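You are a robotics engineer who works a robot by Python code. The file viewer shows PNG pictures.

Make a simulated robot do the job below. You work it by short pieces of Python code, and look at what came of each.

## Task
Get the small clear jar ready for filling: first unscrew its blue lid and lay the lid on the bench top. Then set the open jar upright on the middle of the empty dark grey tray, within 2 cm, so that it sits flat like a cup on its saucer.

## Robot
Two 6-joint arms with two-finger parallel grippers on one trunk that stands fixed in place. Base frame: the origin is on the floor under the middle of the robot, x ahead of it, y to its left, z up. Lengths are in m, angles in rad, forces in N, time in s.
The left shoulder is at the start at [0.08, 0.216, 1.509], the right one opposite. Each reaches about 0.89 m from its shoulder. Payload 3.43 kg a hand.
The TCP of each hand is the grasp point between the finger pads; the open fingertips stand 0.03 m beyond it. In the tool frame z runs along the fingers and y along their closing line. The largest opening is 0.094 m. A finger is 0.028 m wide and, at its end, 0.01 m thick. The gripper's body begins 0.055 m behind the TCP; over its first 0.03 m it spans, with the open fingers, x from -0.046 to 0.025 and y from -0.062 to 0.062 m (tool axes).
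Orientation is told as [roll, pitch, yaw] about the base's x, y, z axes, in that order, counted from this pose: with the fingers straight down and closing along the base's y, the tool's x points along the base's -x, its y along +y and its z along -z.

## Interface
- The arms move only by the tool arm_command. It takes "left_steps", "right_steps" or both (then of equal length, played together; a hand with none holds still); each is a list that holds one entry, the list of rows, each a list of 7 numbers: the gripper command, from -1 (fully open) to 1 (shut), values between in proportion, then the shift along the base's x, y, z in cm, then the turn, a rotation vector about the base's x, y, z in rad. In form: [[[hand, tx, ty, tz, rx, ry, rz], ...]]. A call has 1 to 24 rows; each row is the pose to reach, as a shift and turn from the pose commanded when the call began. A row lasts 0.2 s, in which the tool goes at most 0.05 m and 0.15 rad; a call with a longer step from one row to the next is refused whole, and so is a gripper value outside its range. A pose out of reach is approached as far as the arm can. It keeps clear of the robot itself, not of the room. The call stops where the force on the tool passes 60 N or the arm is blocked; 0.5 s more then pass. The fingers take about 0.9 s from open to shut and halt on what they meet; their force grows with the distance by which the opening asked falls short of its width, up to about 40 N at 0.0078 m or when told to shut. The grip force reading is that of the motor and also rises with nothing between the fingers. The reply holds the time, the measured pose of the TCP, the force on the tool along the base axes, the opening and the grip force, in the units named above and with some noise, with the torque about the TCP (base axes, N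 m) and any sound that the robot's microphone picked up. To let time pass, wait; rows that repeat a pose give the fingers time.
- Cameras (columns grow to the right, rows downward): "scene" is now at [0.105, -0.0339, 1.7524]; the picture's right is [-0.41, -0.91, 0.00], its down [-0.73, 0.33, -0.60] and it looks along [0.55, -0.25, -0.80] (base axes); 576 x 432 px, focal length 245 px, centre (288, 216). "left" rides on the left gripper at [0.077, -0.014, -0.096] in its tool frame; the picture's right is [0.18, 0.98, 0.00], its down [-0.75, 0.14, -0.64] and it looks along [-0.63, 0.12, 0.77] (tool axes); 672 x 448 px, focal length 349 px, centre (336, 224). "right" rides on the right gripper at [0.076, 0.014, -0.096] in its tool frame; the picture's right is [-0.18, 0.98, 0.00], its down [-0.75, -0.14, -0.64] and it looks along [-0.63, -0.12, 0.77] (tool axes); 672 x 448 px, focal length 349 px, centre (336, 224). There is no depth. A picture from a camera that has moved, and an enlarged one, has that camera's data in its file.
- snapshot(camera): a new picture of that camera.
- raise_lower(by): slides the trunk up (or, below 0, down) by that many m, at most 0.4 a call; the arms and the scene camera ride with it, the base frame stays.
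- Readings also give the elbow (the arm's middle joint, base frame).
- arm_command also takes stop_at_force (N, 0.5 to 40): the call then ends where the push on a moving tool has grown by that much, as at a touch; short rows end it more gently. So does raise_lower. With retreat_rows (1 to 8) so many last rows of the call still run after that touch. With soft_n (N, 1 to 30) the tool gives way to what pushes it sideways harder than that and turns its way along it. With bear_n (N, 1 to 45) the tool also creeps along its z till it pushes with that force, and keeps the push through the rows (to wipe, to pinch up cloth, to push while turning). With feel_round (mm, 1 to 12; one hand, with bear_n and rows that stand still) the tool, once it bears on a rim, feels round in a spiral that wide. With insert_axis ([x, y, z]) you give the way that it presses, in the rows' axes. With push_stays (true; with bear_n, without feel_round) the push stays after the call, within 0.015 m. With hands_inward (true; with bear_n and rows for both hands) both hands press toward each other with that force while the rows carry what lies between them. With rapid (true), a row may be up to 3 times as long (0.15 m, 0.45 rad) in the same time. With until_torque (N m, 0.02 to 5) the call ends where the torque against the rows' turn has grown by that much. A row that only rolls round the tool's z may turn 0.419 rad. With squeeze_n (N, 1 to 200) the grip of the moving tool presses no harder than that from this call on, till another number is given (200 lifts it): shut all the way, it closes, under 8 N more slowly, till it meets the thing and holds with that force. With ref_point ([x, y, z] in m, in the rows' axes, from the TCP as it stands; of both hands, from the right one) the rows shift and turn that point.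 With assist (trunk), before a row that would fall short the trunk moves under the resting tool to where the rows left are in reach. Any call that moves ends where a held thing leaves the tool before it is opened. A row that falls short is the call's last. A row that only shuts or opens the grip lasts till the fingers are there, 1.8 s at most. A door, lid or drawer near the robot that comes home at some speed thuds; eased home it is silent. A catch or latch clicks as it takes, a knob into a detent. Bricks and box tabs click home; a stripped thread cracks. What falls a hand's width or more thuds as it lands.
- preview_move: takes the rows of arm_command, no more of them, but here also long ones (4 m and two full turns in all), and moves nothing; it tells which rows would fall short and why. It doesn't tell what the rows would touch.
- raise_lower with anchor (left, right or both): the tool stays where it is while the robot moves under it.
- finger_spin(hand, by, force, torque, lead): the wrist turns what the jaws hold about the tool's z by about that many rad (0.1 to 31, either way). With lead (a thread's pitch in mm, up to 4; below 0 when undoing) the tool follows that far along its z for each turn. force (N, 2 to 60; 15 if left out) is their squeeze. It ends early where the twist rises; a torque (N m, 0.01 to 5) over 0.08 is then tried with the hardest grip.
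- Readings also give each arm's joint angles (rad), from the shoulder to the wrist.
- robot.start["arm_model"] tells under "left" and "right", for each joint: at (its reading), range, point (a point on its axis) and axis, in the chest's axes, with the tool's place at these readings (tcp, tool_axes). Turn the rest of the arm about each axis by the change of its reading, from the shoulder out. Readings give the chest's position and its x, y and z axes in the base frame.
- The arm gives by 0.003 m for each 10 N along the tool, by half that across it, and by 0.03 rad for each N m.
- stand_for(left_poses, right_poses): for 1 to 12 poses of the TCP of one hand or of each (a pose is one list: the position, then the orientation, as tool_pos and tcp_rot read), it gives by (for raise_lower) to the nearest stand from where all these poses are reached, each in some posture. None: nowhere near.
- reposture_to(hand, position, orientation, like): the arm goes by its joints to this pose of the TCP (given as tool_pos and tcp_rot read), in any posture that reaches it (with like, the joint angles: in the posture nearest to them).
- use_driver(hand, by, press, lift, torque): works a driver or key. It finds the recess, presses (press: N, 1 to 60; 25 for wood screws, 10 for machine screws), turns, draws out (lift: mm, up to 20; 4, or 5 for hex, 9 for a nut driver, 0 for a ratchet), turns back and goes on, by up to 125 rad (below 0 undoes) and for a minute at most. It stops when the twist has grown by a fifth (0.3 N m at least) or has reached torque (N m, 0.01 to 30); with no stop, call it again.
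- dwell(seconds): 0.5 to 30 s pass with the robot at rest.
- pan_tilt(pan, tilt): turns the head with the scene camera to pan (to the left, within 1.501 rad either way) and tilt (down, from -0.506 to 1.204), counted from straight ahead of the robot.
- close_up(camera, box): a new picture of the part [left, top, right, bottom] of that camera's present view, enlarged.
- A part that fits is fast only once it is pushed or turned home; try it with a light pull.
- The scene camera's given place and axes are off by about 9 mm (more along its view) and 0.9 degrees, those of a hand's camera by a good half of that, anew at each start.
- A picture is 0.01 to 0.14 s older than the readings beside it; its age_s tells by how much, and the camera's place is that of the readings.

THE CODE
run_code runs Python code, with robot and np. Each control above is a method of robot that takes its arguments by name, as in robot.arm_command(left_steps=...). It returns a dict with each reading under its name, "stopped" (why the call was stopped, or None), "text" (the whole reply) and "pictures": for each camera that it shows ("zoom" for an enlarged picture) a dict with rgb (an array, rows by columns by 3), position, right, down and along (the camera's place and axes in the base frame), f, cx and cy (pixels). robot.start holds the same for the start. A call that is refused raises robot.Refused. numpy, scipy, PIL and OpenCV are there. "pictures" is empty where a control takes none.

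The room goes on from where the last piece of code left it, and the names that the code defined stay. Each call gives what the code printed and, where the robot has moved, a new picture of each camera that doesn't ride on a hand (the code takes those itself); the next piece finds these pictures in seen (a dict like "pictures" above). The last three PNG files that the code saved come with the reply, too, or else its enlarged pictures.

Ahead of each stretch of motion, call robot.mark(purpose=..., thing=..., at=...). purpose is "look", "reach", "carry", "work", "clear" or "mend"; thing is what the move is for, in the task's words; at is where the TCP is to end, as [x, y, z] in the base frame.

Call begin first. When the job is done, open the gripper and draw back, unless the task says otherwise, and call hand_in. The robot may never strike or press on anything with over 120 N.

Request:
begin()

```text
The code runs in /workdir/runs/start0.
time: 0.0
left_tool_pos: [0.5871, 0.215, 1.1029]
left_tcp_rot: [-0.001, -0.002, 0.001]
left_contact_force: [0.3, 0.2, -0.1]
left_ft_torque: [0.01, 0.01, -0.01]
left_width: 0.0941
left_grip_force: 0.0
left_joint angles: [-0.002, 0.49, 0.0, 1.52, 0.0, -2.011, 0.002]
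left_elbow: [0.2843, 0.2157, 1.2092]
right_tool_pos: [0.6018, -0.2125, 1.1021]
right_tcp_rot: [0.001, -0.001, 0.0]
right_contact_force: [1.0, -0.7, 0.8]
right_ft_torque: [0.03, -0.01, -0.01]
right_width: 0.094
right_grip_force: 0.0
right_joint angles: [-0.005, 0.532, 0.0, 1.452, 0.0, -1.984, 0.007]
right_elbow: [0.2939, -0.2147, 1.2134]
trunk travel left (down, up): [-0.84, 0.0]
chest position: [-0.0001, -0.0007, 1.5087]
chest axes: [[1.0, 0.0, -0.0003], [0.0, 1.0, 0.0], [0.0003, 0.0, 1.0]]
head pan, tilt: [-0.426, 0.925]
at 0 s; pictures: scene
```

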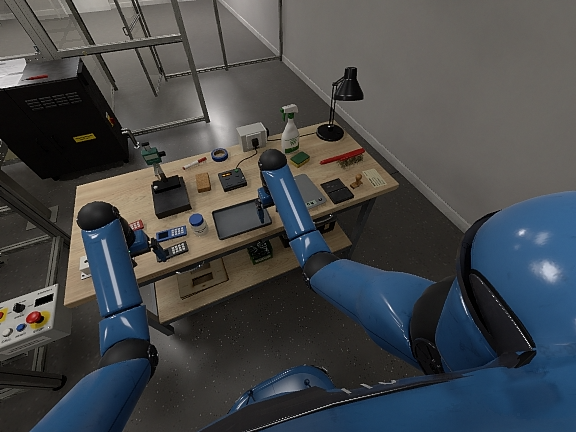

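```python
from PIL import Image
import json
print(robot.start.keys())
print(robot.start['arm_model'])
def save(p,name):
    Image.fromarray(np.asarray(p['rgb']).astype(np.uint8)).save(name)
def info(p):
    return {k:(np.round(v,4).tolist() if k!='rgb' else np.shape(v)) for k,v in p.items()}
s0=robot.start['pictures']['scene']; print(info(s0))
r=robot.close_up(camera='scene',box=[140,160,300,280]); z0=r['pictures']['zoom']; save(z0,'z0.png'); print(info(z0))
l0=robot.snapshot(camera='left')['pictures']['left']; save(l0,'l0.png'); print(info(l0))
r0=robot.snapshot(camera='right')['pictures']['right']; save(r0,'r0.png'); print(info(r0))
```

```text
dict_keys(['stopped', 'text', 'time', 'left_tool_pos', 'left_tcp_rot', 'left_contact_force', 'left_ft_torque', 'left_width', 'left_grip_force', 'left_joint angles', 'left_elbow', 'right_tool_pos', 'right_tcp_rot', 'right_contact_force', 'right_ft_torque', 'right_width', 'right_grip_force', 'right_joint angles', 'right_elbow', 'trunk travel left (down, up)', 'chest position', 'chest axes', 'head pan, tilt', 'pictures', 'arm_model'])
{'left': {'at': [-0.00209, 0.49114, 0.0, 1.52036, 0.0, -2.0101, 0.00209], 'range': [[-1.8675, 1.8675], [-1.15192, 2.16421], [0.0, 0.0], [0.03491, 2.56563], [-2.86234, 2.86234], [-2.00713, 2.00713], [-3.00197, 3.00197]], 'point': [[0.0795, 0.2156, 0.1021], [0.0796, 0.2156, 0.0002], [0.1309, 0.2155, -0.0956], [0.2832, 0.2152, -0.3019], [0.3909, 0.215, -0.292], [0.5862, 0.2146, -0.1998], [0.5863, 0.2146, -0.2698]], 'axis': [[-0.0003, 0.0, 1.0], [-0.0021, -1.0, 0.0], [0.0, 0.0, 0.0], [-0.0021, -1.0, 0.0], [-0.9044, 0.0019, -0.4268], [-0.0021, -1.0, 0.0], [-0.0017, 0.0, 1.0]], 'slides': [False, False, False, False, False, False, False], 'tcp': [0.5865, 0.2146, -0.4048], 'tool_axes': [[-1.0, 0.0, -0.0017],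 [0.0, 1.0, 0.0], [0.0017, 0.0, -1.0]]}, 'right': {'at': [-0.00611, 0.5325, 0.0, 1.45229, 0.0, -1.98479, 0.00611], 'range': [[-1.8675, 1.8675], [-1.15192, 2.16421], [0.0, 0.0], [0.03491, 2.56563], [-2.86234, 2.86234], [-2.00713, 2.00713], [-3.00197, 3.00197]], 'point': [[0.0795, -0.2156, 0.1021], [0.0796, -0.2156, 0.0002], [0.1348, -0.2153, -0.0934], [0.2955, -0.2143, -0.2932], [0.4034, -0.2137, -0.2862], [0.6011, -0.2125, -0.1993], [0.6011, -0.2125, -0.2693]], 'axis': [[0.0003, 0.0, -1.0], [0.0061, -1.0, 0.0], [0.0, 0.0, 0.0], [0.0061, -1.0, 0.0], [0.9154, 0.0056, 0.4024], [0.0061, -1.0, 0.0001], [0.0002, -0.0001, -1.0]], 'slides': [False, False, False, False, False, False, False], 'tcp': [0.6012, -0.2125, -0.4043], 'tool_axes': [[-1.0, 0.0001, -0.0002], [0.0001, 1.0, -0.0001], [0.0002, -0.0001, -1.0]]}}
{'position': [0.105, -0.0339, 1.7524], 'right': [-0.4137, -0.9104, 0.0001], 'down': [-0.7271, 0.3304, -0.6018], 'along': [0.5478, -0.2491, -0.7986], 'f': 245.4, 'cx': 288.0, 'cy': 216.0, 'age_s': 0.083, 'rgb': (432, 576, 3)}
{'position': [0.105, -0.0339, 1.7524], 'right': [-0.4137, -0.9104, 0.0001], 'down': [-0.7271, 0.3304, -0.6018], 'along': [0.5478, -0.2491, -0.7986], 'f': 883.4, 'cx': 532.8, 'cy': 201.6, 'age_s': 0.083, 'rgb': (432, 576, 3)}
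{'position': [0.511, 0.1985, 1.2016], 'right': [-0.1837, 0.983, -0.0003], 'down': [0.753, 0.1408, 0.6427], 'along': [0.6318, 0.1179, -0.7661], 'f': 349.2, 'cx': 336.0, 'cy': 224.0, 'age_s': 0.094, 'rgb': (448, 672, 3)}
{'position': [0.5251, -0.198, 1.1993], 'right': [0.1833, 0.9831, 0.0], 'down': [0.7552, -0.1407, 0.6401], 'along': [0.6293, -0.1173, -0.7682], 'f': 349.2, 'cx': 336.0, 'cy': 224.0, 'age_s': 0.093, 'rgb': (448, 672, 3)}
at 0 s; pictures: z0.png, l0.png, r0.png
```

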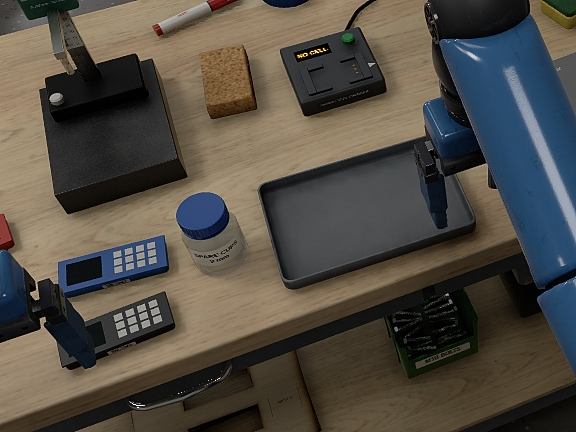

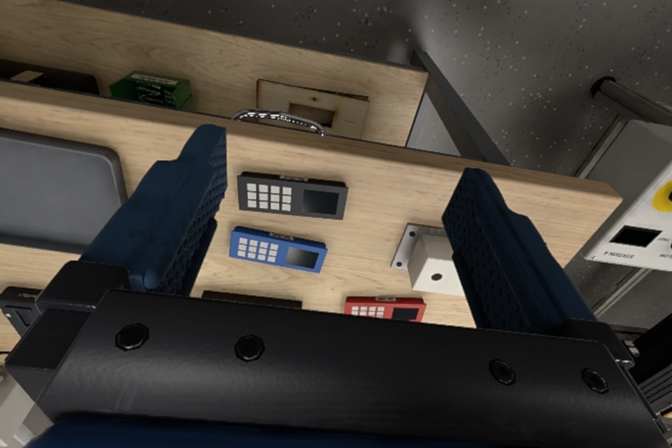

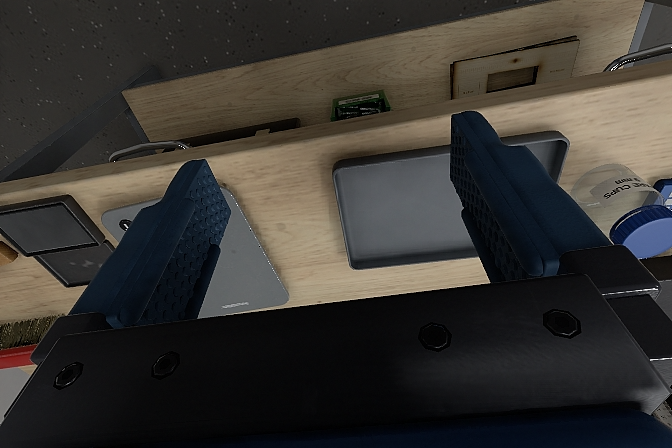

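```python
def zoom(cam,box,name):
    p=robot.close_up(camera=cam,box=box)['pictures']['zoom']; save(p,name); return p
zj=zoom('scene',[166,200,230,248],'zj.png'); print(info(zj))
zt=zoom('scene',[196,184,292,256],'zt.png'); print(info(zt))
zr=zoom('right',[492,130,672,270],'zr.png'); print(info(zr))
```

```text
{'position': [0.105, -0.0339, 1.7524], 'right': [-0.4137, -0.9104, 0.0001], 'down': [-0.7271, 0.3304, -0.6018], 'along': [0.5478, -0.2491, -0.7986], 'f': 2208.5, 'cx': 1098.0, 'cy': 144.0, 'age_s': 0.083, 'rgb': (432, 576, 3)}
{'position': [0.105, -0.0339, 1.7524], 'right': [-0.4137, -0.9104, 0.0001], 'down': [-0.7271, 0.3304, -0.6018], 'along': [0.5478, -0.2491, -0.7986], 'f': 1472.3, 'cx': 552.0, 'cy': 192.0, 'age_s': 0.083, 'rgb': (432, 576, 3)}
{'position': [0.5251, -0.198, 1.1993], 'right': [0.1833, 0.9831, 0.0], 'down': [0.7552, -0.1407, 0.6401], 'along': [0.6293, -0.1173, -0.7682], 'f': 1117.3, 'cx': -403.2, 'cy': 300.8, 'age_s': 0.093, 'rgb': (448, 672, 3)}
at 0 s; pictures: zj.png, zt.png, zr.png
```

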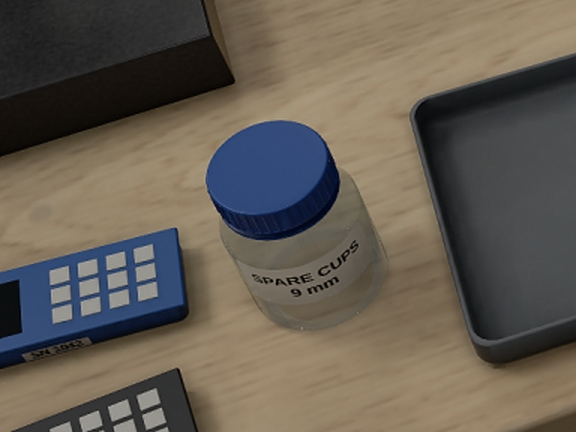

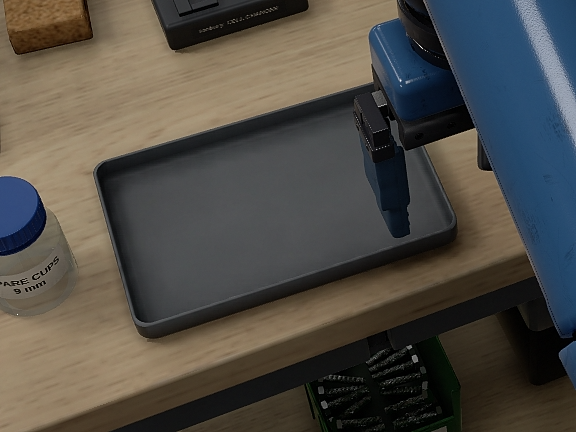

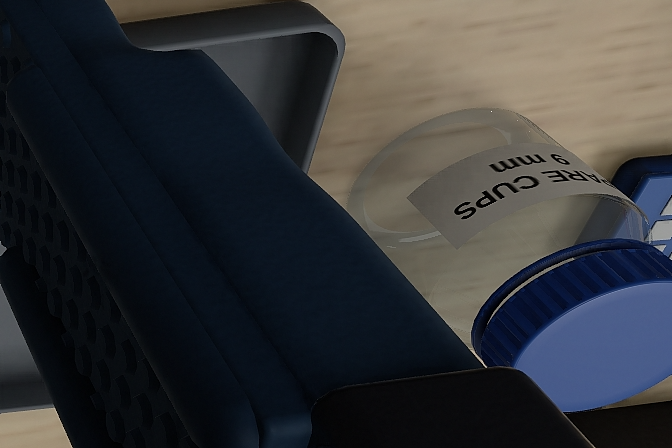

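```python
def ray(p,u,v):
    d=np.array(p['along'])+np.array(p['right'])*(u-p['cx'])/p['f']+np.array(p['down'])*(v-p['cy'])/p['f']
    return np.array(p['position'],float),d/np.linalg.norm(d)
def proj(p,X):
    d=np.array(X,float)-np.array(p['position'])
    z=d@np.array(p['along'])
    return np.stack([p['cx']+p['f']*(d@np.array(p['right']))/z,p['cy']+p['f']*(d@np.array(p['down']))/z],-1)
def onz(p,u,v,z):
    o,d=ray(p,u,v); return o+d*(z-o[2])/d[2]
def tri(*obs):
    A=np.zeros((3,3));b=np.zeros(3);R=[]
    for p,u,v in obs:
        o,d=ray(p,u,v);M=np.eye(3)-np.outer(d,d);A+=M;b+=M@o;R.append((o,M))
    X=np.linalg.solve(A,b)
    return X,[float(np.linalg.norm(M@(X-o))) for o,M in R]
np.set_printoptions(precision=4,suppress=True)
zrt=zoom('right',[310,100,595,290],'zrt.png')
zl=zoom('left',[0,100,360,340],'zl.png')
zs=zoom('scene',[130,170,250,260],'zs.png')
print('tray near-left',tri((zt,141,328),(zr,338,20),(l0,116,151)))
print('tray near-right',tri((zt,456,226),(r0,335,168)))
```

```text
tray near-left (array([0.7244, 0.0037, 0.87  ]), [0.0030544055658797723, 0.0006357609069946538, 0.0033287266550023277])
tray near-right (array([ 0.7394, -0.24  ,  0.8301]), [0.0010754245999407852, 0.001075424599940883])
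at 0 s; pictures: zrt.png, zl.png, zs.png
```

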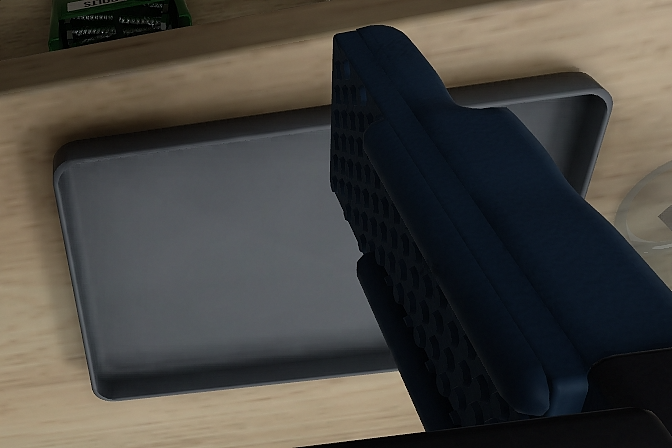

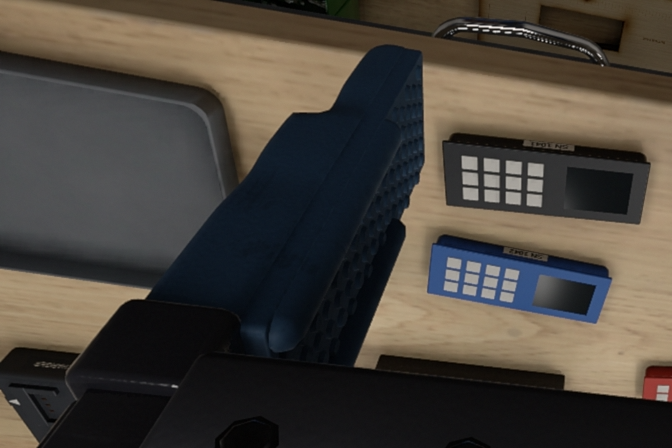

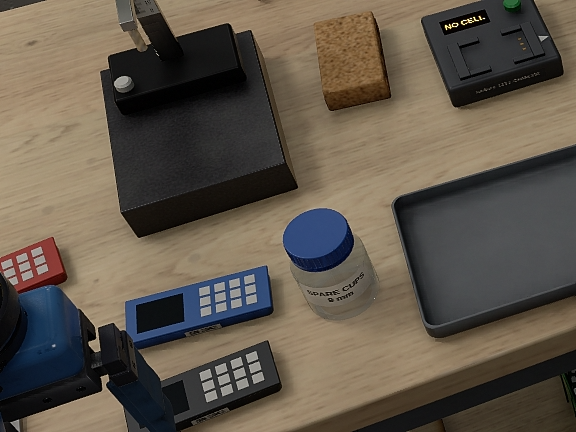

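```python
za=zoom('scene',[148,216,204,258],'za.png')
zb=zoom('left',[216,164,384,276],'zb.png')
zc=zoom('right',[560,150,672,225],'zc.png')
for n,a,b in [('bfr',(267,266),(428,291)),('bnr',(272,306),(433,244)),('bnl',(129,340),(611,279)),('bfl',(125,301),(597,322)),('dfr',(269,341),(446,205)),('dnr',(281,381),(443,141))]:
    print(n,tri((zs,*a),(zl,*b)))
print('tray NR',tri((zt,455,228),(zrt,59,166)))
print('tray NL',tri((zt,141,327),(zrt,605,94),(zl,205,112)))
print('tray NL',tri((zrt,605,94),(zl,205,112)))
```

```text
bfr (array([0.8452, 0.1206, 0.8821]), [0.00559129145849285, 0.0055912914584927255])
bnr (array([0.8021, 0.1244, 0.8801]), [0.005929108535619452, 0.0059291085356192735])
bnl (array([0.81  , 0.2418, 0.8859]), [0.0037390560738370963, 0.003739056073837001])
bfl (array([0.8447, 0.2376, 0.8947]), [0.003511161691009968, 0.0035111616910099034])
dfr (array([0.7676, 0.133 , 0.88  ]), [0.006373179797255913, 0.006373179797255908])
dnr (array([0.7262, 0.1307, 0.8745]), [0.005250726904255519, 0.0052507269042555696])
tray NR (array([ 0.7585, -0.2444,  0.8016]), [0.002144489530641929, 0.002144489530641941])
tray NL (array([0.7261, 0.0015, 0.8761]), [0.007231391986990801, 0.0016951205096228067, 0.00874105850360833])
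tray NL (array([0.7288, 0.0008, 0.8784]), [0.005138274644399689, 0.005138274644399905])
at 0 s; pictures: za.png, zb.png, zc.png
```

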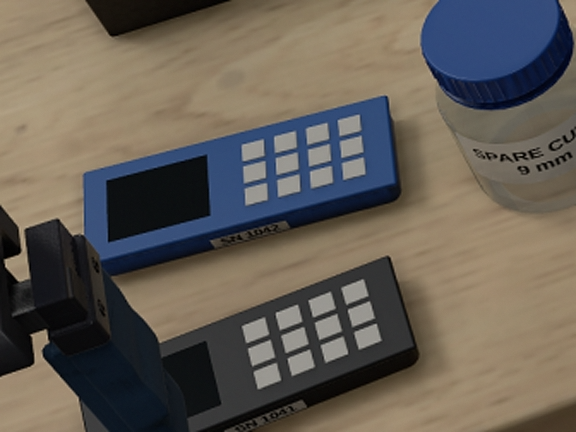

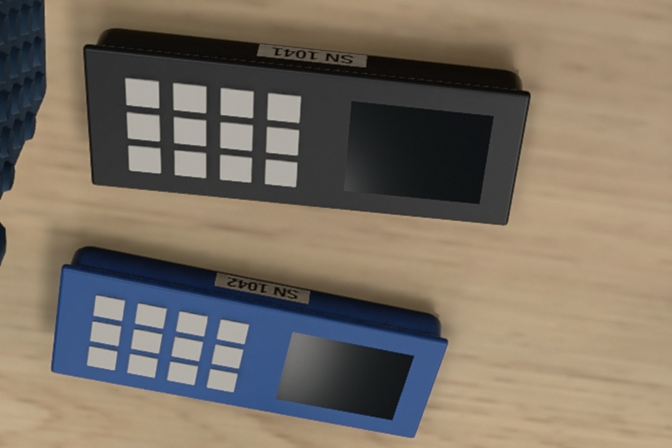

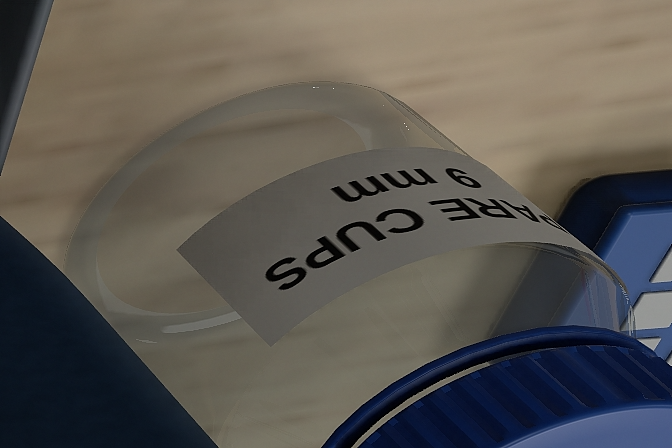

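```python
zd=zoom('scene',[168,234,280,318],'zd.png')
ze=zoom('left',[220,50,400,170],'ze.png')
zf=zoom('right',[435,10,600,120],'zf.png')
```

```text
at 0 s; pictures: zd.png, ze.png, zf.png
```

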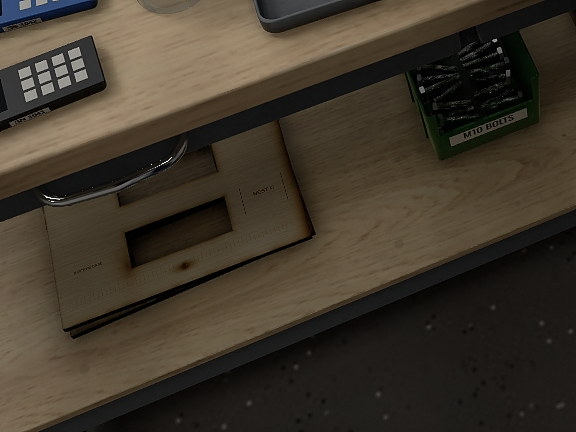

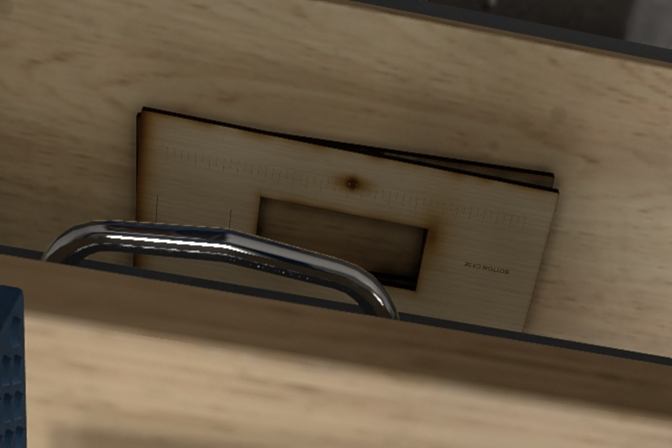

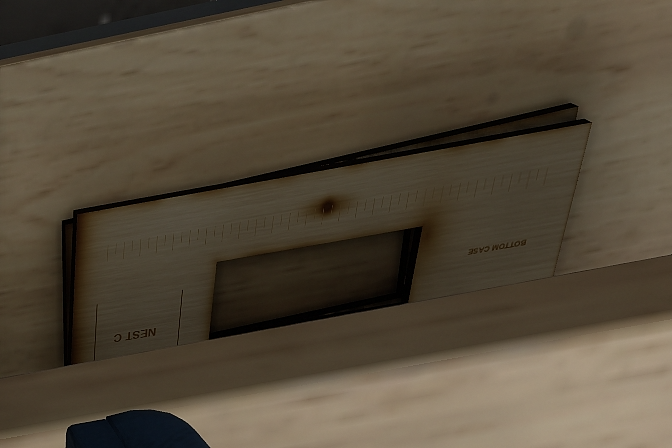

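```python
zg=zoom('scene',[284,160,364,220],'zg.png')
zh=zoom('right',[0,160,300,360],'zh.png')
zi=zoom('scene',[60,190,220,310],'zi.png')
```

```text
at 0 s; pictures: zg.png, zh.png, zi.png
```

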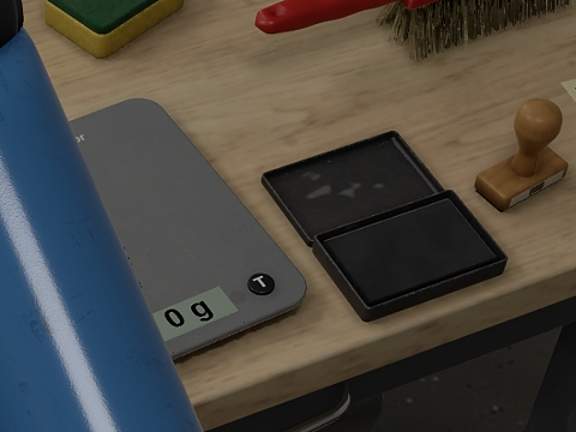

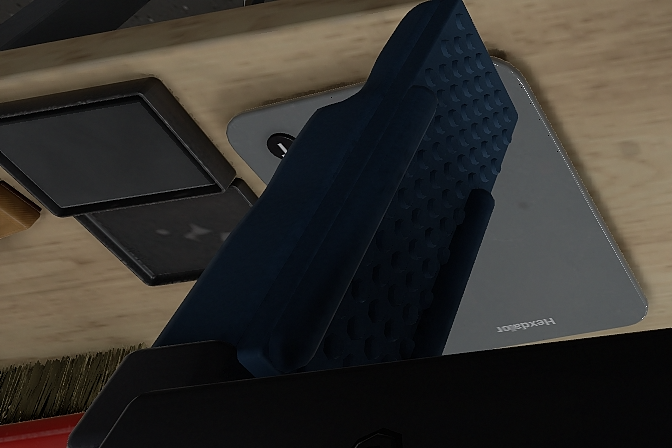

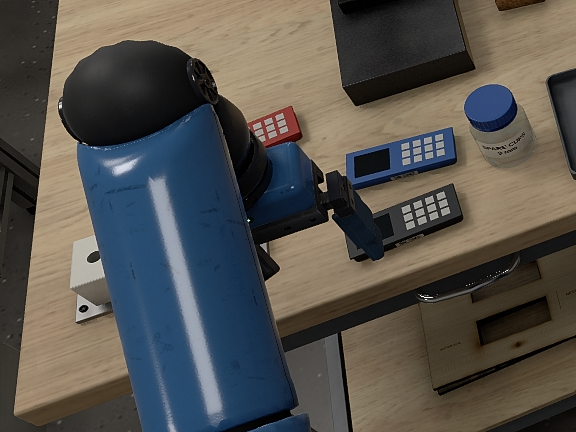

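```python
from scipy.spatial.transform import Rotation as Rot
from scipy.optimize import least_squares
for p in [s0,z0,zj,zt,zs,za,zd,zg,zi]: p['cam']='scene'
for p in [l0,zl,zb,ze]: p['cam']='left'
for p in [r0,zr,zrt,zc,zf,zh]: p['cam']='right'
def corr(p,c):
    # c: 3 shift (camera axes), 3 rot (camera axes)
    R=np.array([p['right'],p['down'],p['along']],float).T
    R2=R@Rot.from_rotvec(c[3:6]).as_matrix()
    q=dict(p); q['position']=np.array(p['position'])+R@c[:3]; q['right'],q['down'],q['along']=R2.T
    return q
F={
'bFR':[(za,388,96),(zb,51,370)],
'bNR':[(za,395,184),(zb,62,264),(zc,620,206)],
'bFL':[(za,84,172),(zb,415,437)],
'bsFL':[(za,106,180),(zb,394,419)],
'bsFR':[(za,207,155),(zb,276,398)],
'bsNR':[(za,210,215),(zb,293,333)],
'bsNL':[(za,108,241),(zb,414,356)],
'dFR':[(za,388,256),(zb,92,183)],
'dNR':[(za,416,347),(zb,83,45)],
'dsFR':[(za,208,341),(zb,344,191)],
'dsNR':[(za,220,405),(zb,351,101)],
'dot':[(zd,184,266),(ze,352,183),(zf,327,207)],
'wNR':[(zd,314,233),(ze,143,110),(zf,77,213)],
'wNL':[(zd,63,329),(ze,559,192),(zf,592,123)],
'hNR':[(zd,233,231),(ze,260,197),(zf,216,261)],
'hNL':[(zd,132,268),(ze,427,229),(zf,422,227)],
'inkFR':[(zg,451,191),(zh,60,215)],
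'inkFL':[(zg,315,237),(zh,223,189)],
'inkNL':[(zg,368,307),(zh,141,94)],
'lidFR':[(zg,394,131),(zh,152,284)],
'blob':[(zg,320,192),(zh,197,231)],
'S':[(zj,353,246),(zc,287,274)],
'9':[(zj,296,293),(zc,463,178)],
}
cams=['scene','left','right']
def BA(F,extra=None):
    names=list(F)
    X0=np.array([tri(*F[n])[0] for n in names])
    def res(x):
        C={c:x[6*i:6*i+6] for i,c in enumerate(cams)}
        X=dict(zip(names,x[18:].reshape(-1,3)))
        r=[]
        for n in names:
            for p,u,v in F[n]:
                q=corr(p,C[p['cam']])
                r+=list((proj(q,X[n])-[u,v])/1.5)
        r+=list(C['scene'][:3]/[0.005,0.005,0.008])+list(C['scene'][3:]/0.009)
        for c in ['left','right']: r+=list(C[c][:3]/[0.003,0.003,0.004])+list(C[c][3:]/0.005)
        for grp in [['bFR','bNR','bFL','bsFL','bsFR','bsNR','bsNL','dFR','dNR','dsFR','dsNR'],['dot','wNR','wNL','hNR','hNL'],['inkFR','inkFL','inkNL']]:
            zz=np.array([X[n][2] for n in grp]); r+=list((zz-zz.mean())/0.0005)
        if extra: r+=extra(X,C)
        return np.array(r)
    s=least_squares(res,np.r_[np.zeros(18),X0.ravel()],loss='soft_l1',x_scale=0.01)
    C={c:s.x[6*i:6*i+6] for i,c in enumerate(cams)}
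    X=dict(zip(names,s.x[18:].reshape(-1,3)))
    sd=np.sqrt(np.diag(np.linalg.inv(s.jac.T@s.jac)))[18:].reshape(-1,3)
    return C,X,dict(zip(names,sd)),s
C,X,SD,s=BA(F)
print(C,s.cost)
for n in X: print(n,X[n],SD[n])
```

```text
{'scene': array([ 0.0042, -0.0044,  0.001 ,  0.0072, -0.0038, -0.0102]), 'left': array([ 0.0005, -0.0043, -0.0006,  0.0023, -0.0048,  0.0037]), 'right': array([ 0.002 ,  0.0018,  0.0007, -0.0036, -0.0008,  0.0017])} 17.01398859780795
bFR [0.8544 0.1171 0.8745] [0.0053 0.0035 0.0051]
bNR [0.8068 0.1214 0.8746] [0.0049 0.0034 0.0051]
bFL [0.8654 0.2395 0.8744] [0.0055 0.004  0.0051]
bsFL [0.8577 0.2313 0.8745] [0.0054 0.0039 0.0051]
bsFR [0.8541 0.1912 0.8746] [0.0054 0.0037 0.0051]
bsNR [0.8231 0.194  0.8746] [0.0051 0.0037 0.0051]
bsNL [0.8265 0.2337 0.8745] [0.0052 0.0039 0.0051]
dFR [0.7732 0.1304 0.8746] [0.0047 0.0033 0.0051]
dNR [0.7258 0.1277 0.8745] [0.0043 0.0032 0.0051]
dsFR [0.7627 0.2031 0.8745] [0.0047 0.0036 0.0051]
dsNR [0.7307 0.2018 0.8746] [0.0044 0.0035 0.0051]
dot [0.8562 0.2007 0.2644] [0.008 0.006 0.016]
wNR [0.8316 0.0492 0.2644] [0.0076 0.0048 0.016 ]
wNL [0.8363 0.3489 0.2644] [0.0078 0.0077 0.016 ]
hNR [0.8771 0.1363 0.2644] [0.0082 0.0054 0.016 ]
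hNL [0.8794 0.26   0.2644] [0.0083 0.0066 0.016 ]
inkFR [ 0.7723 -0.6544  0.8764] [0.0072 0.0104 0.0094]
inkFL [ 0.7714 -0.5476  0.8765] [0.0072 0.0086 0.0094]
inkNL [ 0.7034 -0.5483  0.8765] [0.0061 0.0085 0.0094]
lidFR [ 0.8462 -0.6554  0.8675] [0.0087 0.0107 0.01  ]
blob [ 0.7767 -0.55    0.906 ] [0.0084 0.0096 0.0098]
S [0.7823 0.038  0.9084] [0.0048 0.0032 0.0049]
9 [0.7743 0.0687 0.8993] [0.0047 0.0032 0.0049]
at 0 s; pictures: none, as the robot has not moved
```

```python
import cv2
F.pop('blob')
C,X,SD,s=BA(F); print(C,s.cost, X['bFR'],X['S'],X['9'],X['lidFR'])
def cc(p): return corr(p,C[p['cam']])
# lid top outline in zj
img=np.asarray(zj['rgb']).astype(np.uint8)
big=cv2.resize(img[100:350,180:420],None,fx=4,fy=4,interpolation=cv2.INTER_CUBIC)
big=np.clip(big.astype(float)*1.6,0,255).astype(np.uint8)
Image.fromarray(big).save('big.png')
# top-down view of the bench
def ortho(p,z,x0=0.62,x1=1.12,y0=-0.45,y1=0.45,res=0.001):
    xs=np.arange(x1,x0,-res); ys=np.arange(y1,y0,-res)
    G=np.stack(np.meshgrid(xs,ys,indexing='ij'),-1); G=np.concatenate([G,np.full(G.shape[:2]+(1,),z)],-1)
    uv=proj(p,G).astype(np.float32)
    im=cv2.remap(np.asarray(p['rgb']).astype(np.uint8),uv[...,0]-0.5,uv[...,1]-0.5,cv2.INTER_CUBIC)
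    for x in np.arange(np.ceil(x0*20)/20,x1,0.05):
        r=int(round((x1-x)/res)); cv2.line(im,(0,r),(im.shape[1],r),(255,255,0),1); cv2.putText(im,'%.2f'%x,(2,r-2),0,0.4,(255,255,255))
    for y in np.arange(np.ceil(y0*20)/20,y1,0.05):
        c=int(round((y1-y)/res)); cv2.line(im,(c,0),(c,im.shape[0]),(255,255,0),1); cv2.putText(im,'%.2f'%y,(c+2,12),0,0.4,(255,255,255))
    return im
zo=zoom('scene',[100,140,340,320],'/tmp/zo.png'); zo['cam']='scene'
Image.fromarray(ortho(cc(zo),0.857)).save('ortho.png')
```

```text
{'scene': array([ 0.0037, -0.0049,  0.0016,  0.0069, -0.0039, -0.0109]), 'left': array([ 0.0007, -0.0042, -0.0002,  0.0024, -0.0044,  0.0034]), 'right': array([ 0.0016,  0.0017,  0.0001, -0.0042, -0.0008,  0.0017])} 11.180957929486516 [0.8547 0.1175 0.8742] [0.7828 0.0384 0.9079] [0.7747 0.0691 0.8988] [ 0.8439 -0.6525  0.8706]
at 0 s; pictures: big.png, zo.png, ortho.png
```

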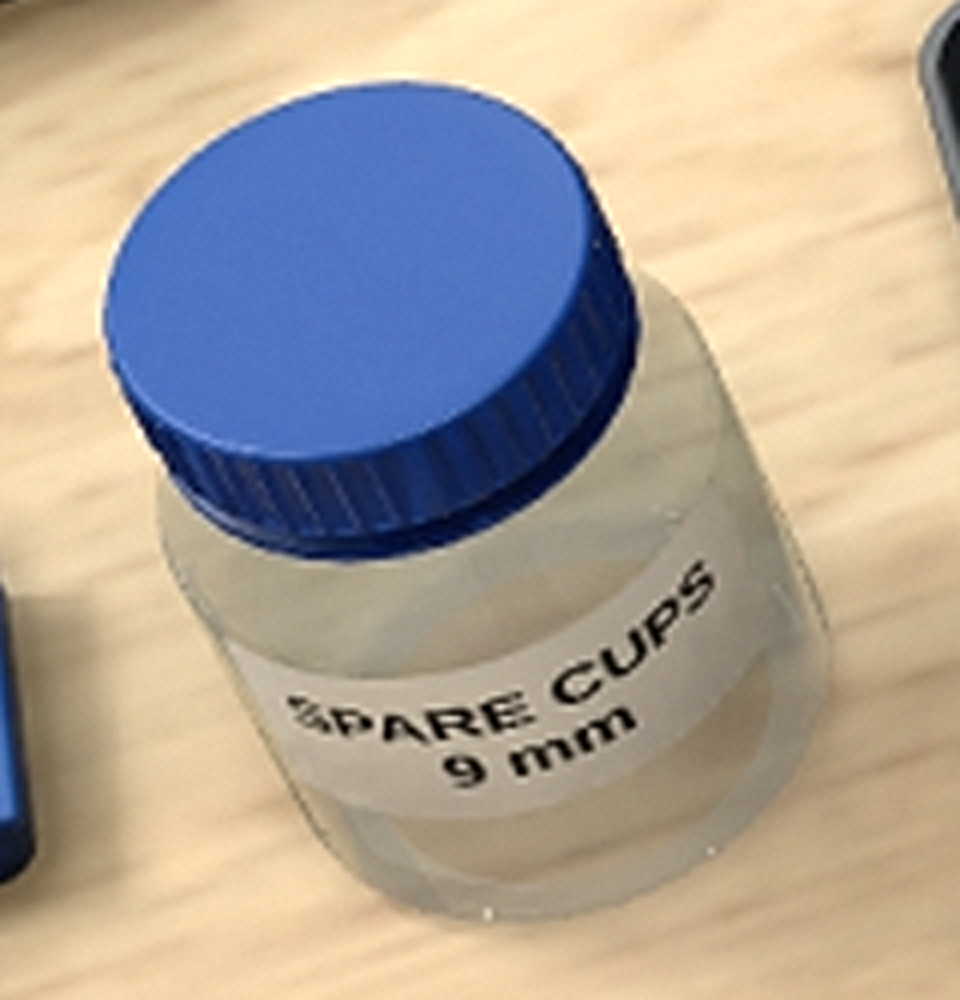

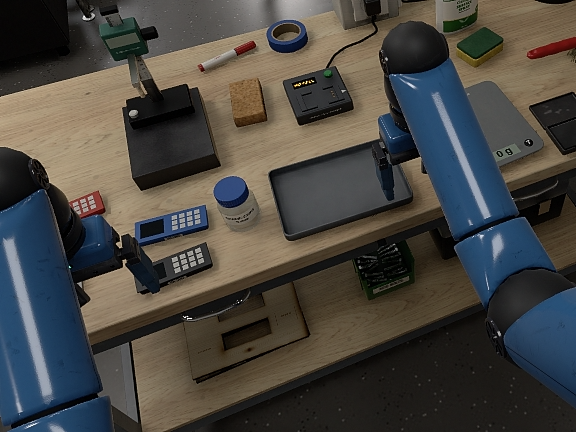

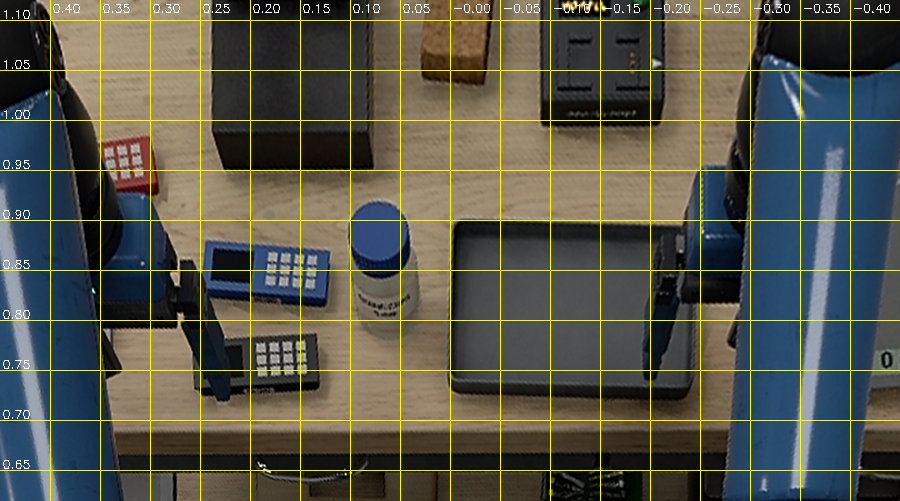

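```python
B=lambda L:[(zj,180+u/4,100+v/4) for u,v in L]
top=B([(104,320),(125,235),(200,145),(300,95),(400,80),(500,100),(570,160),(590,230),(560,320),(480,400),(380,450),(280,462),(190,445),(125,390)])+[(zr,*a) for a in [(508,368),(540,332),(600,297),(660,280),(570,411),(620,402),(665,383)]]
lb=B([(175,475),(240,520),(330,537),(430,522),(520,480),(590,410),(630,330)])
rb=B([(230,540),(340,563),(450,543),(540,490),(610,410)])+[(zc,*a) for a in [(325,445),(400,378),(480,342),(570,325),(630,335)]]
bot=B([(350,870),(420,910),(510,922),(620,905),(720,855),(800,770),(830,690)])+[(zc,*a) for a in [(68,260),(100,190),(170,130),(250,92),(320,81),(380,90)]]
def cres(L,c,r,z): return [np.linalg.norm(onz(cc(p),u,v,z)[:2]-c)-r for p,u,v in L]
f=lambda x: cres(top,x[:2],x[2],x[3])+cres(lb,x[:2],x[2],x[4])+cres(rb,x[:2],x[2],x[5])+cres(bot,x[:2],x[6],x[7])
s=least_squares(f,[0.81,0.06,0.028,0.945,0.93,0.925,0.035,0.86]); print(s.x,np.abs(s.fun).max(),s.fun.std())
# tray rim
for z in [0.87,0.875,0.88]:
    print(z,'scene',[onz(cc(zt),u,v,z)[:2] for u,v in [(96,190),(130,310),(120,156),(350,88),(160,327),(440,238),(450,200)]])
    print(z,'right',[onz(cc(zrt),u,v,z)[:2] for u,v in [(598,160),(120,400),(390,372),(100,157),(560,91),(60,230),(88,370)]])
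for z in [0.85,0.855,0.86]:
    print('edge',z,onz(cc(zt),200,392,z),onz(cc(zt),500,262,z),onz(cc(zrt),100,78,z),onz(cc(zl),200,38,z),onz(cc(l0),560,186,z))
zk=zoom('scene',[244,176,304,226],'zk.png')
zm=zoom('scene',[115,220,175,285],'zm.png')
```

```text
[0.8053 0.0603 0.0269 0.954  0.9389 0.9343 0.0314 0.8655] 0.0016007854272407501 0.00043110146133913983
0.87 scene [array([ 0.8649, -0.0002]), array([0.7487, 0.0026]), array([ 0.8901, -0.0247]), array([ 0.8853, -0.2095]), array([ 0.7262, -0.0133]), array([ 0.719 , -0.2221]), array([ 0.7488, -0.2417])]
0.87 right [array([0.7671, 0.0105]), array([ 0.8873, -0.2292]), array([ 0.8927, -0.0746]), array([ 0.7229, -0.2153]), array([ 0.7274, -0.0136]), array([ 0.76  , -0.2411]), array([ 0.8591, -0.2436])]
0.875 scene [array([ 0.8606, -0.0004]), array([0.7451, 0.0024]), array([ 0.8857, -0.0248]), array([ 0.8809, -0.2085]), array([ 0.7227, -0.0134]), array([ 0.7156, -0.221 ]), array([ 0.7452, -0.2405])]
0.875 right [array([0.7634, 0.0073]), array([ 0.8819, -0.2287]), array([ 0.8871, -0.0764]), array([ 0.7199, -0.215 ]), array([ 0.7243, -0.0164]), array([ 0.7565, -0.2404]), array([ 0.8541, -0.2429])]
0.88 scene [array([ 0.8563, -0.0006]), array([0.7414, 0.0021]), array([ 0.8813, -0.0248]), array([ 0.8765, -0.2075]), array([ 0.7192, -0.0136]), array([ 0.7121, -0.22  ]), array([ 0.7416, -0.2394])]
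0.88 right [array([0.7598, 0.0042]), array([ 0.8764, -0.2282]), array([ 0.8816, -0.0782]), array([ 0.7169, -0.2147]), array([ 0.7213, -0.0192]), array([ 0.7529, -0.2397]), array([ 0.849 , -0.2422])]
edge 0.85 [ 0.6766 -0.0246  0.85  ] [ 0.6944 -0.2592  0.85  ] [ 0.6939 -0.21    0.85  ] [ 0.6986 -0.0103  0.85  ] [0.6884 0.5023 0.85  ]
edge 0.855 [ 0.6734 -0.0247  0.855 ] [ 0.6911 -0.258   0.855 ] [ 0.6915 -0.2098  0.855 ] [ 0.6959 -0.0073  0.855 ] [0.6859 0.4979 0.855 ]
edge 0.86 [ 0.6703 -0.0248  0.86  ] [ 0.6879 -0.2568  0.86  ] [ 0.6891 -0.2096  0.86  ] [ 0.6931 -0.0043  0.86  ] [0.6833 0.4936 0.86  ]
at 0 s; pictures: zk.png, zm.png
```

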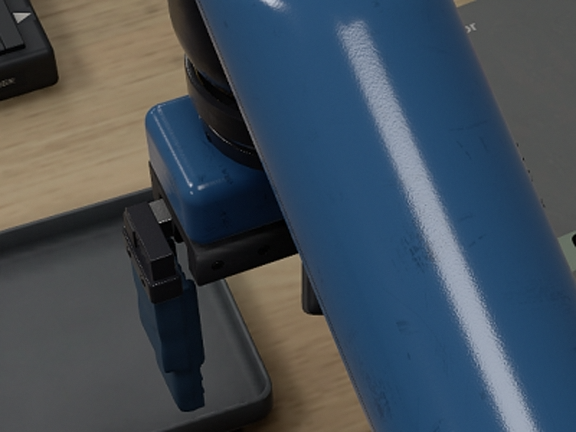

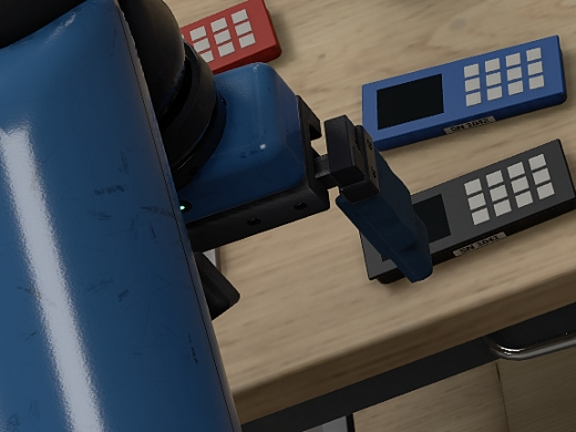

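```python
def bright(p,name,g=0.55,sc=1):
    im=(255*(np.asarray(p['rgb'])/255.)**g).astype(np.uint8)
    if sc!=1: im=cv2.resize(im,None,fx=sc,fy=sc,interpolation=cv2.INTER_CUBIC)
    Image.fromarray(im).save(name); return im
R0=np.diag([-1.,1,-1])
def toolR(rpy): return Rot.from_euler('xyz',rpy).as_matrix()@R0
st=robot.start
def drawbox(im,p,P,R,lo,hi,col,sc=1):
    import itertools
    cs=list(itertools.product(*zip(lo,hi)))
    for a in cs:
        for b in cs:
            if sum(x!=y for x,y in zip(a,b))==1:
                ua=proj(p,P+R@np.array(a))*sc; ub=proj(p,P+R@np.array(b))*sc
                cv2.line(im,tuple(int(v) for v in ua),tuple(int(v) for v in ub),col,1,cv2.LINE_AA)
zk['cam']=zm['cam']='scene'
for p,h,n,hp in [(zk,'right','zk2.png',r0),(zm,'left','zm2.png',l0)]:
    im=bright(p,n,sc=2).copy()
    P=np.array(st[h+'_tool_pos']);R=toolR(st[h+'_tcp_rot'])
    drawbox(im,cc(p),P,R,[-0.046,-0.062,-0.085],[0.025,0.062,-0.055],(255,255,0),2)
    s_=1 if h=='right' else -1
    drawbox(im,cc(p),P,R,[-0.014,s_*0.047,-0.05],[0.014,s_*0.057,0.03],(255,0,0),2)
    Rc=np.array([hp['right'],hp['down'],hp['along']]).T
    drawbox(im,cc(p),np.array(hp['position']),Rc,[-0.021,-0.021,-0.023],[0.021,0.021,0],(0,255,0),2)
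    Image.fromarray(im).save(n)
print('scale',onz(cc(zh),510,62,0.875),onz(cc(zh),645,305,0.875))
print('white',onz(cc(l0),408,225,0.865),onz(cc(l0),391,266,0.865))
```

```text
scale [ 0.7208 -0.3564  0.875 ] [ 0.9187 -0.3423  0.875 ]
white [0.7676 0.3366 0.865 ] [0.843  0.3363 0.865 ]
at 0 s; pictures: zk2.png, zm2.png
```

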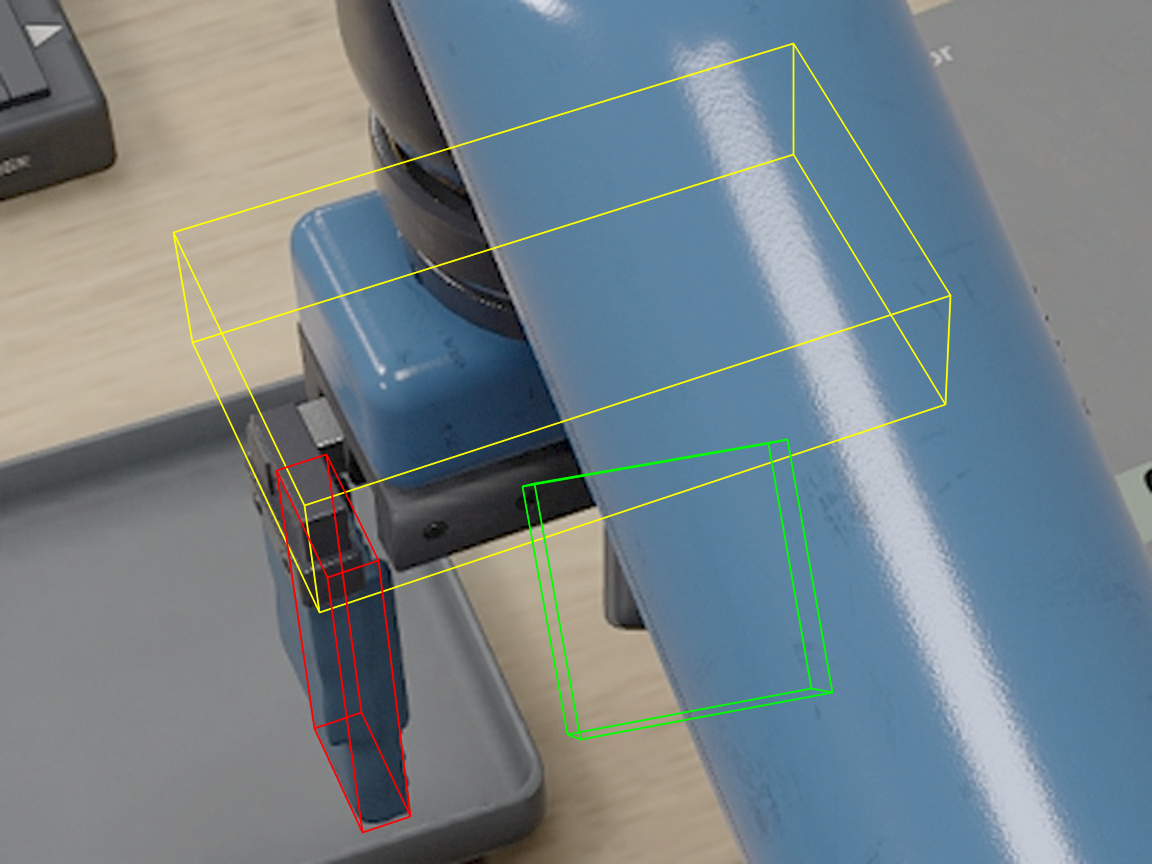

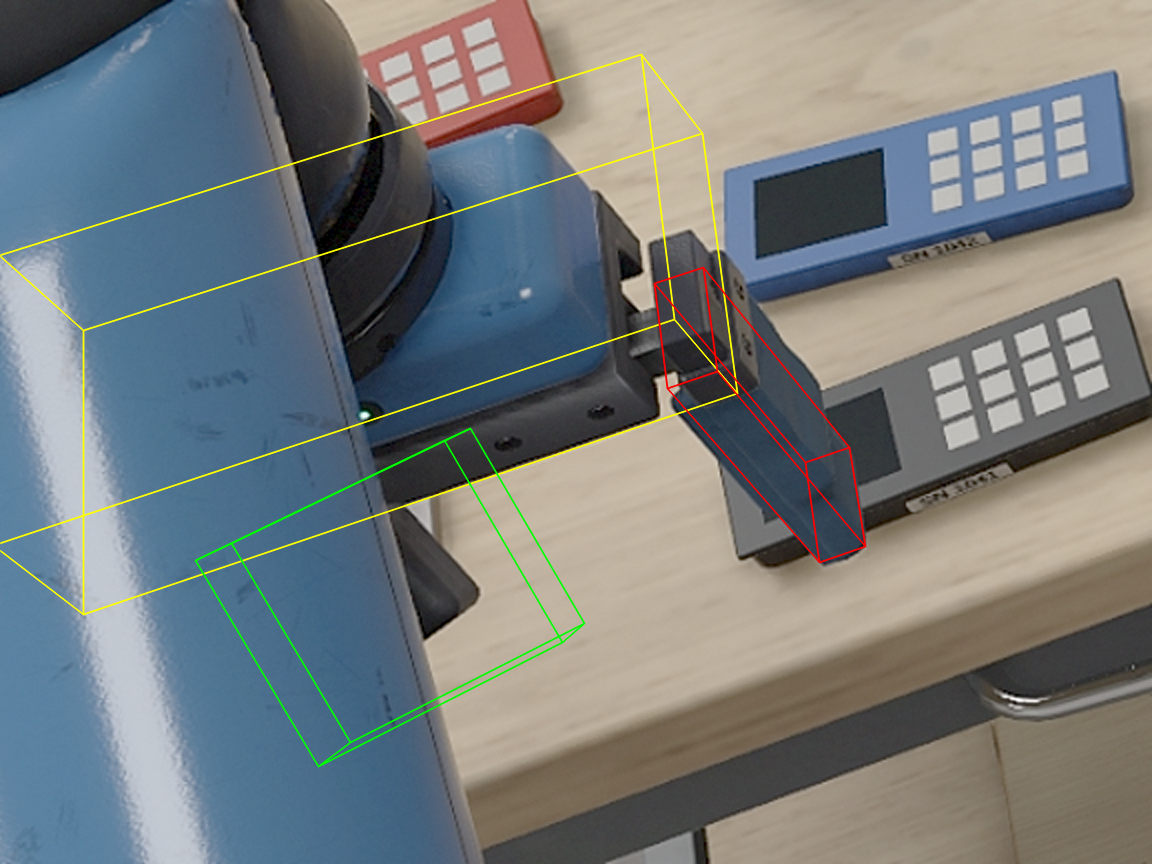

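```python
AM=st['arm_model']
def FK(h,q,cz):
    m=AM[h]; P=np.array(m['tcp'],float); R=np.array(m['tool_axes'],float).T
    for i in range(6,-1,-1):
        a=np.array(m['axis'][i],float)
        if not a.any(): continue
        Ri=Rot.from_rotvec(a/np.linalg.norm(a)*(q[i]-m['at'][i])).as_matrix(); o=np.array(m['point'][i])
        P=o+Ri@(P-o); R=Ri@R
    return P+[0,0,cz],R
def IK(h,P,R,cz,q0):
    idx=[0,1,3,4,5,6]; rg=np.array(AM[h]['range'])[idx].copy(); rg[2,0]=0.22
    def f(x):
        q=np.zeros(7);q[idx]=x;p,r=FK(h,q,cz)
        return np.r_[p-P,0.2*Rot.from_matrix(r@R.T).as_rotvec()]
    s=least_squares(f,np.clip(np.array(q0)[idx],rg[:,0]+1e-3,rg[:,1]-1e-3),bounds=(rg[:,0],rg[:,1]))
    q=np.zeros(7);q[idx]=s.x
    return q,np.linalg.norm(s.fun)
def Rp(fwd,yaw=0,spin=0):
    # fingers pitched forward by fwd deg from straight down; spin: ccw seen from behind the hand (rad)
    return Rot.from_euler('z',yaw,degrees=True).as_matrix()@Rot.from_euler('y',-fwd,degrees=True).as_matrix()@Rot.from_euler('z',spin).as_matrix()@R0
qL=st['left_joint angles'];qR=st['right_joint angles']
for cz in [1.509,1.24,1.2,1.18]:
    print('cz',cz)
    for n,h,P,R in [('pre','left',[0.70,0.062,0.965],Rp(65)),('grasp','left',[0.80,0.06,0.905],Rp(65)),('hold','left',[0.77,-0.08,0.95],Rp(80)),('holdup','left',[0.73,-0.08,0.94],Rp(65)),('place','left',[0.793,-0.119,0.908],Rp(65)),
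        ('ready','right',[0.74,-0.19,1.06],Rp(25)),('above','right',[0.75,-0.08,1.045],Rp(15)),('lid','right',[0.76,-0.08,1.01],Rp(15)),('aboveup','right',[0.735,-0.08,1.04],Rp(0)),('lay','right',[0.74,-0.298,0.892],Rp(0))]:
        q,e=IK(h,np.array(P),R,cz,qL if h=='left' else qR); print(' ',n,q.round(2),round(e,4))
```

```text
cz 1.509
  pre [-0.34  0.39  0.    0.86 -1.17 -0.33  1.3 ] 0.0
  grasp [-0.26  0.74  0.    0.22 -2.03 -0.2   2.17] 0.0724
  hold [-0.51  0.75  0.    0.22 -2.13 -0.45  2.34] 0.0778
  holdup [-0.54  0.76  0.    0.22 -1.7  -0.41  1.98] 0.0433
  place [-0.52  0.79  0.    0.22 -1.56 -0.3   1.82] 0.1158
  ready [-0.04  0.67  0.    1.01 -0.02 -1.24  0.05] 0.0
  above [-0.22  1.07  0.    0.22 -0.06 -1.03  0.24] 0.0014
  lid [-0.21  1.02  0.    0.22 -0.06 -0.92  0.24] 0.0198
  aboveup [-0.2   1.08  0.    0.22  0.   -1.21  0.2 ] 0.026
  lay [ 0.12  0.88  0.    0.22 -0.   -0.87 -0.12] 0.0776
cz 1.24
  pre [-0.34  0.38  0.    1.73 -0.36 -1.04  0.34] 0.0
  grasp [-0.28  0.61  0.    1.16 -0.41 -0.69  0.44] 0.0
  hold [-0.54  0.66  0.    1.06 -1.05 -0.63  1.06] 0.0
  holdup [-0.57  0.61  0.    1.28 -0.65 -0.93  0.69] 0.0
  place [-0.57  0.91  0.    0.61 -0.9  -0.67  1.05] 0.0
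  ready [-0.04  0.95  0.    1.37 -0.02 -1.88  0.03] 0.0
  above [-0.22  1.11  0.    1.   -0.06 -1.86  0.19] 0.0
  lid [-0.21  1.09  0.    0.92 -0.06 -1.75  0.2 ] 0.0
  aboveup [-0.2   1.28  0.    0.63  0.   -1.92  0.2 ] 0.0
  lay [ 0.12  1.17  0.    0.41  0.   -1.58 -0.12] 0.0
cz 1.2
  pre [-0.34  0.44  0.    1.79 -0.34 -1.14  0.3 ] 0.0
  grasp [-0.28  0.63  0.    1.25 -0.36 -0.8   0.38] 0.0
  hold [-0.54  0.67  0.    1.16 -0.92 -0.69  0.9 ] 0.0
  holdup [-0.57  0.64  0.    1.35 -0.61 -1.02  0.61] 0.0
  place [-0.57  0.89  0.    0.78 -0.78 -0.77  0.88] 0.0
  ready [-0.04  1.02  0.    1.36 -0.02 -1.94  0.03] 0.0
  above [-0.22  1.18  0.    0.99 -0.06 -1.91  0.19] 0.0
  lid [-0.21  1.15  0.    0.93 -0.06 -1.82  0.19] 0.0
  aboveup [-0.2   1.35  0.    0.61  0.   -1.96  0.2 ] 0.0
  lay [ 0.12  1.15  0.    0.57  0.   -1.72 -0.12] 0.0
cz 1.18
  pre [-0.34  0.47  0.    1.81 -0.33 -1.19  0.28] 0.0
  grasp [-0.28  0.64  0.    1.29 -0.34 -0.85  0.36] 0.0
  hold [-0.54  0.68  0.    1.2  -0.87 -0.73  0.83] 0.0
  holdup [-0.57  0.66  0.    1.38 -0.59 -1.06  0.58] 0.0
  place [-0.57  0.89  0.    0.84 -0.73 -0.81  0.82] 0.0
  ready [-0.04  1.06  0.    1.35 -0.02 -1.97  0.03] 0.0
  above [-0.22  1.21  0.    0.98 -0.06 -1.94  0.19] 0.0
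  lid [-0.21  1.18  0.    0.92 -0.06 -1.85  0.19] 0.0
  aboveup [-0.2   1.39  0.    0.59  0.   -1.98  0.2 ] 0.0
  lay [ 0.12  1.16  0.    0.61  0.   -1.77 -0.12] 0.0
at 0 s; pictures: none, as the robot has not moved
```

```python
CMD={h:[np.array(st[h+'_tool_pos']),toolR(st[h+'_tcp_rot']),-1.0] for h in ['left','right']}
last=st
gw=lambda w: float(np.clip(1-2*w/0.094,-1,1))
def prof(n,ramp=0.25):
    t=(np.arange(n)+0.5)/n; v=np.minimum(1,np.minimum(t,1-t)/ramp) if ramp>0 else np.ones(n)
    return np.cumsum(v)/v.sum()
def path(h,P,R=None,g=None,n=10,via=None,ramp=0.25,Rf=None):
    P0,Rs,g0=CMD[h]; P=np.array(P,float); R=Rs if R is None else R; g=g0 if g is None else g
    rv=Rot.from_matrix(R@Rs.T).as_rotvec(); out=[]
    pts=[P0]+[np.array(v,float) for v in (via or [])]+[P]
    for s in prof(n,ramp):
        q=list(pts)
        while len(q)>1: q=[(1-s)*a+s*b for a,b in zip(q[:-1],q[1:])]
        out.append((q[0],Rf(s) if Rf else Rot.from_rotvec(rv*s).as_matrix()@Rs,g))
    return out
def rows(h,pl):
    P0,Rs,_=CMD[h]; out=[]; prev=np.zeros(3)
    for P,R,g in pl:
        rv=Rot.from_matrix(R@Rs.T).as_rotvec(); a=np.linalg.norm(rv)
        if a>1e-6:
            rv=min([rv/a*(a+2*np.pi*k) for k in (-1,0,1)],key=lambda v:np.linalg.norm(v-prev))
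        prev=rv
        out.append([float(g)]+[float(v) for v in (P-P0)*100]+[float(v) for v in rv])
    return [out]
def show(r):
    print('t',r.get('time'),'stopped',r['stopped'],'chest',r.get('chest position'))
    for h in ['left','right']:
        print(h,*[f"{k}={r.get(h+'_'+k)}" for k in ['tool_pos','tcp_rot','contact_force','ft_torque','width','grip_force','joint angles']])
    for l in r['text'].splitlines():
        if not l.startswith(('left_','right_','time','chest','trunk','head')): print('  >',l)
def meas(h,r=None):
    r=r or last; return np.array(r[h+'_tool_pos']),toolR(r[h+'_tcp_rot'])
def go(left=None,right=None,preview=False,**kw):
    global last
    a={}
    if left: a['left_steps']=rows('left',left)
    if right: a['right_steps']=rows('right',right)
    if preview:
        r=robot.preview_move(**a); print(r['text']); return r
    r=robot.arm_command(**a,**kw); last=r
    for h,pl in [('left',left),('right',right)]:
        if pl:
            CMD[h]=[pl[-1][0].copy(),pl[-1][1].copy(),pl[-1][2]]
            if r['stopped']: CMD[h][:2]=meas(h,r)
    show(r); return r
PL=path('left',[0.70,0.062,0.962],Rp(65),gw(0.086),n=12)
PR=path('right',[0.735,-0.19,1.06],Rp(25),n=12)
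pv=go(PL,PR,preview=True)
```

```text
every row is in reach
at 0 s; pictures: scene
```

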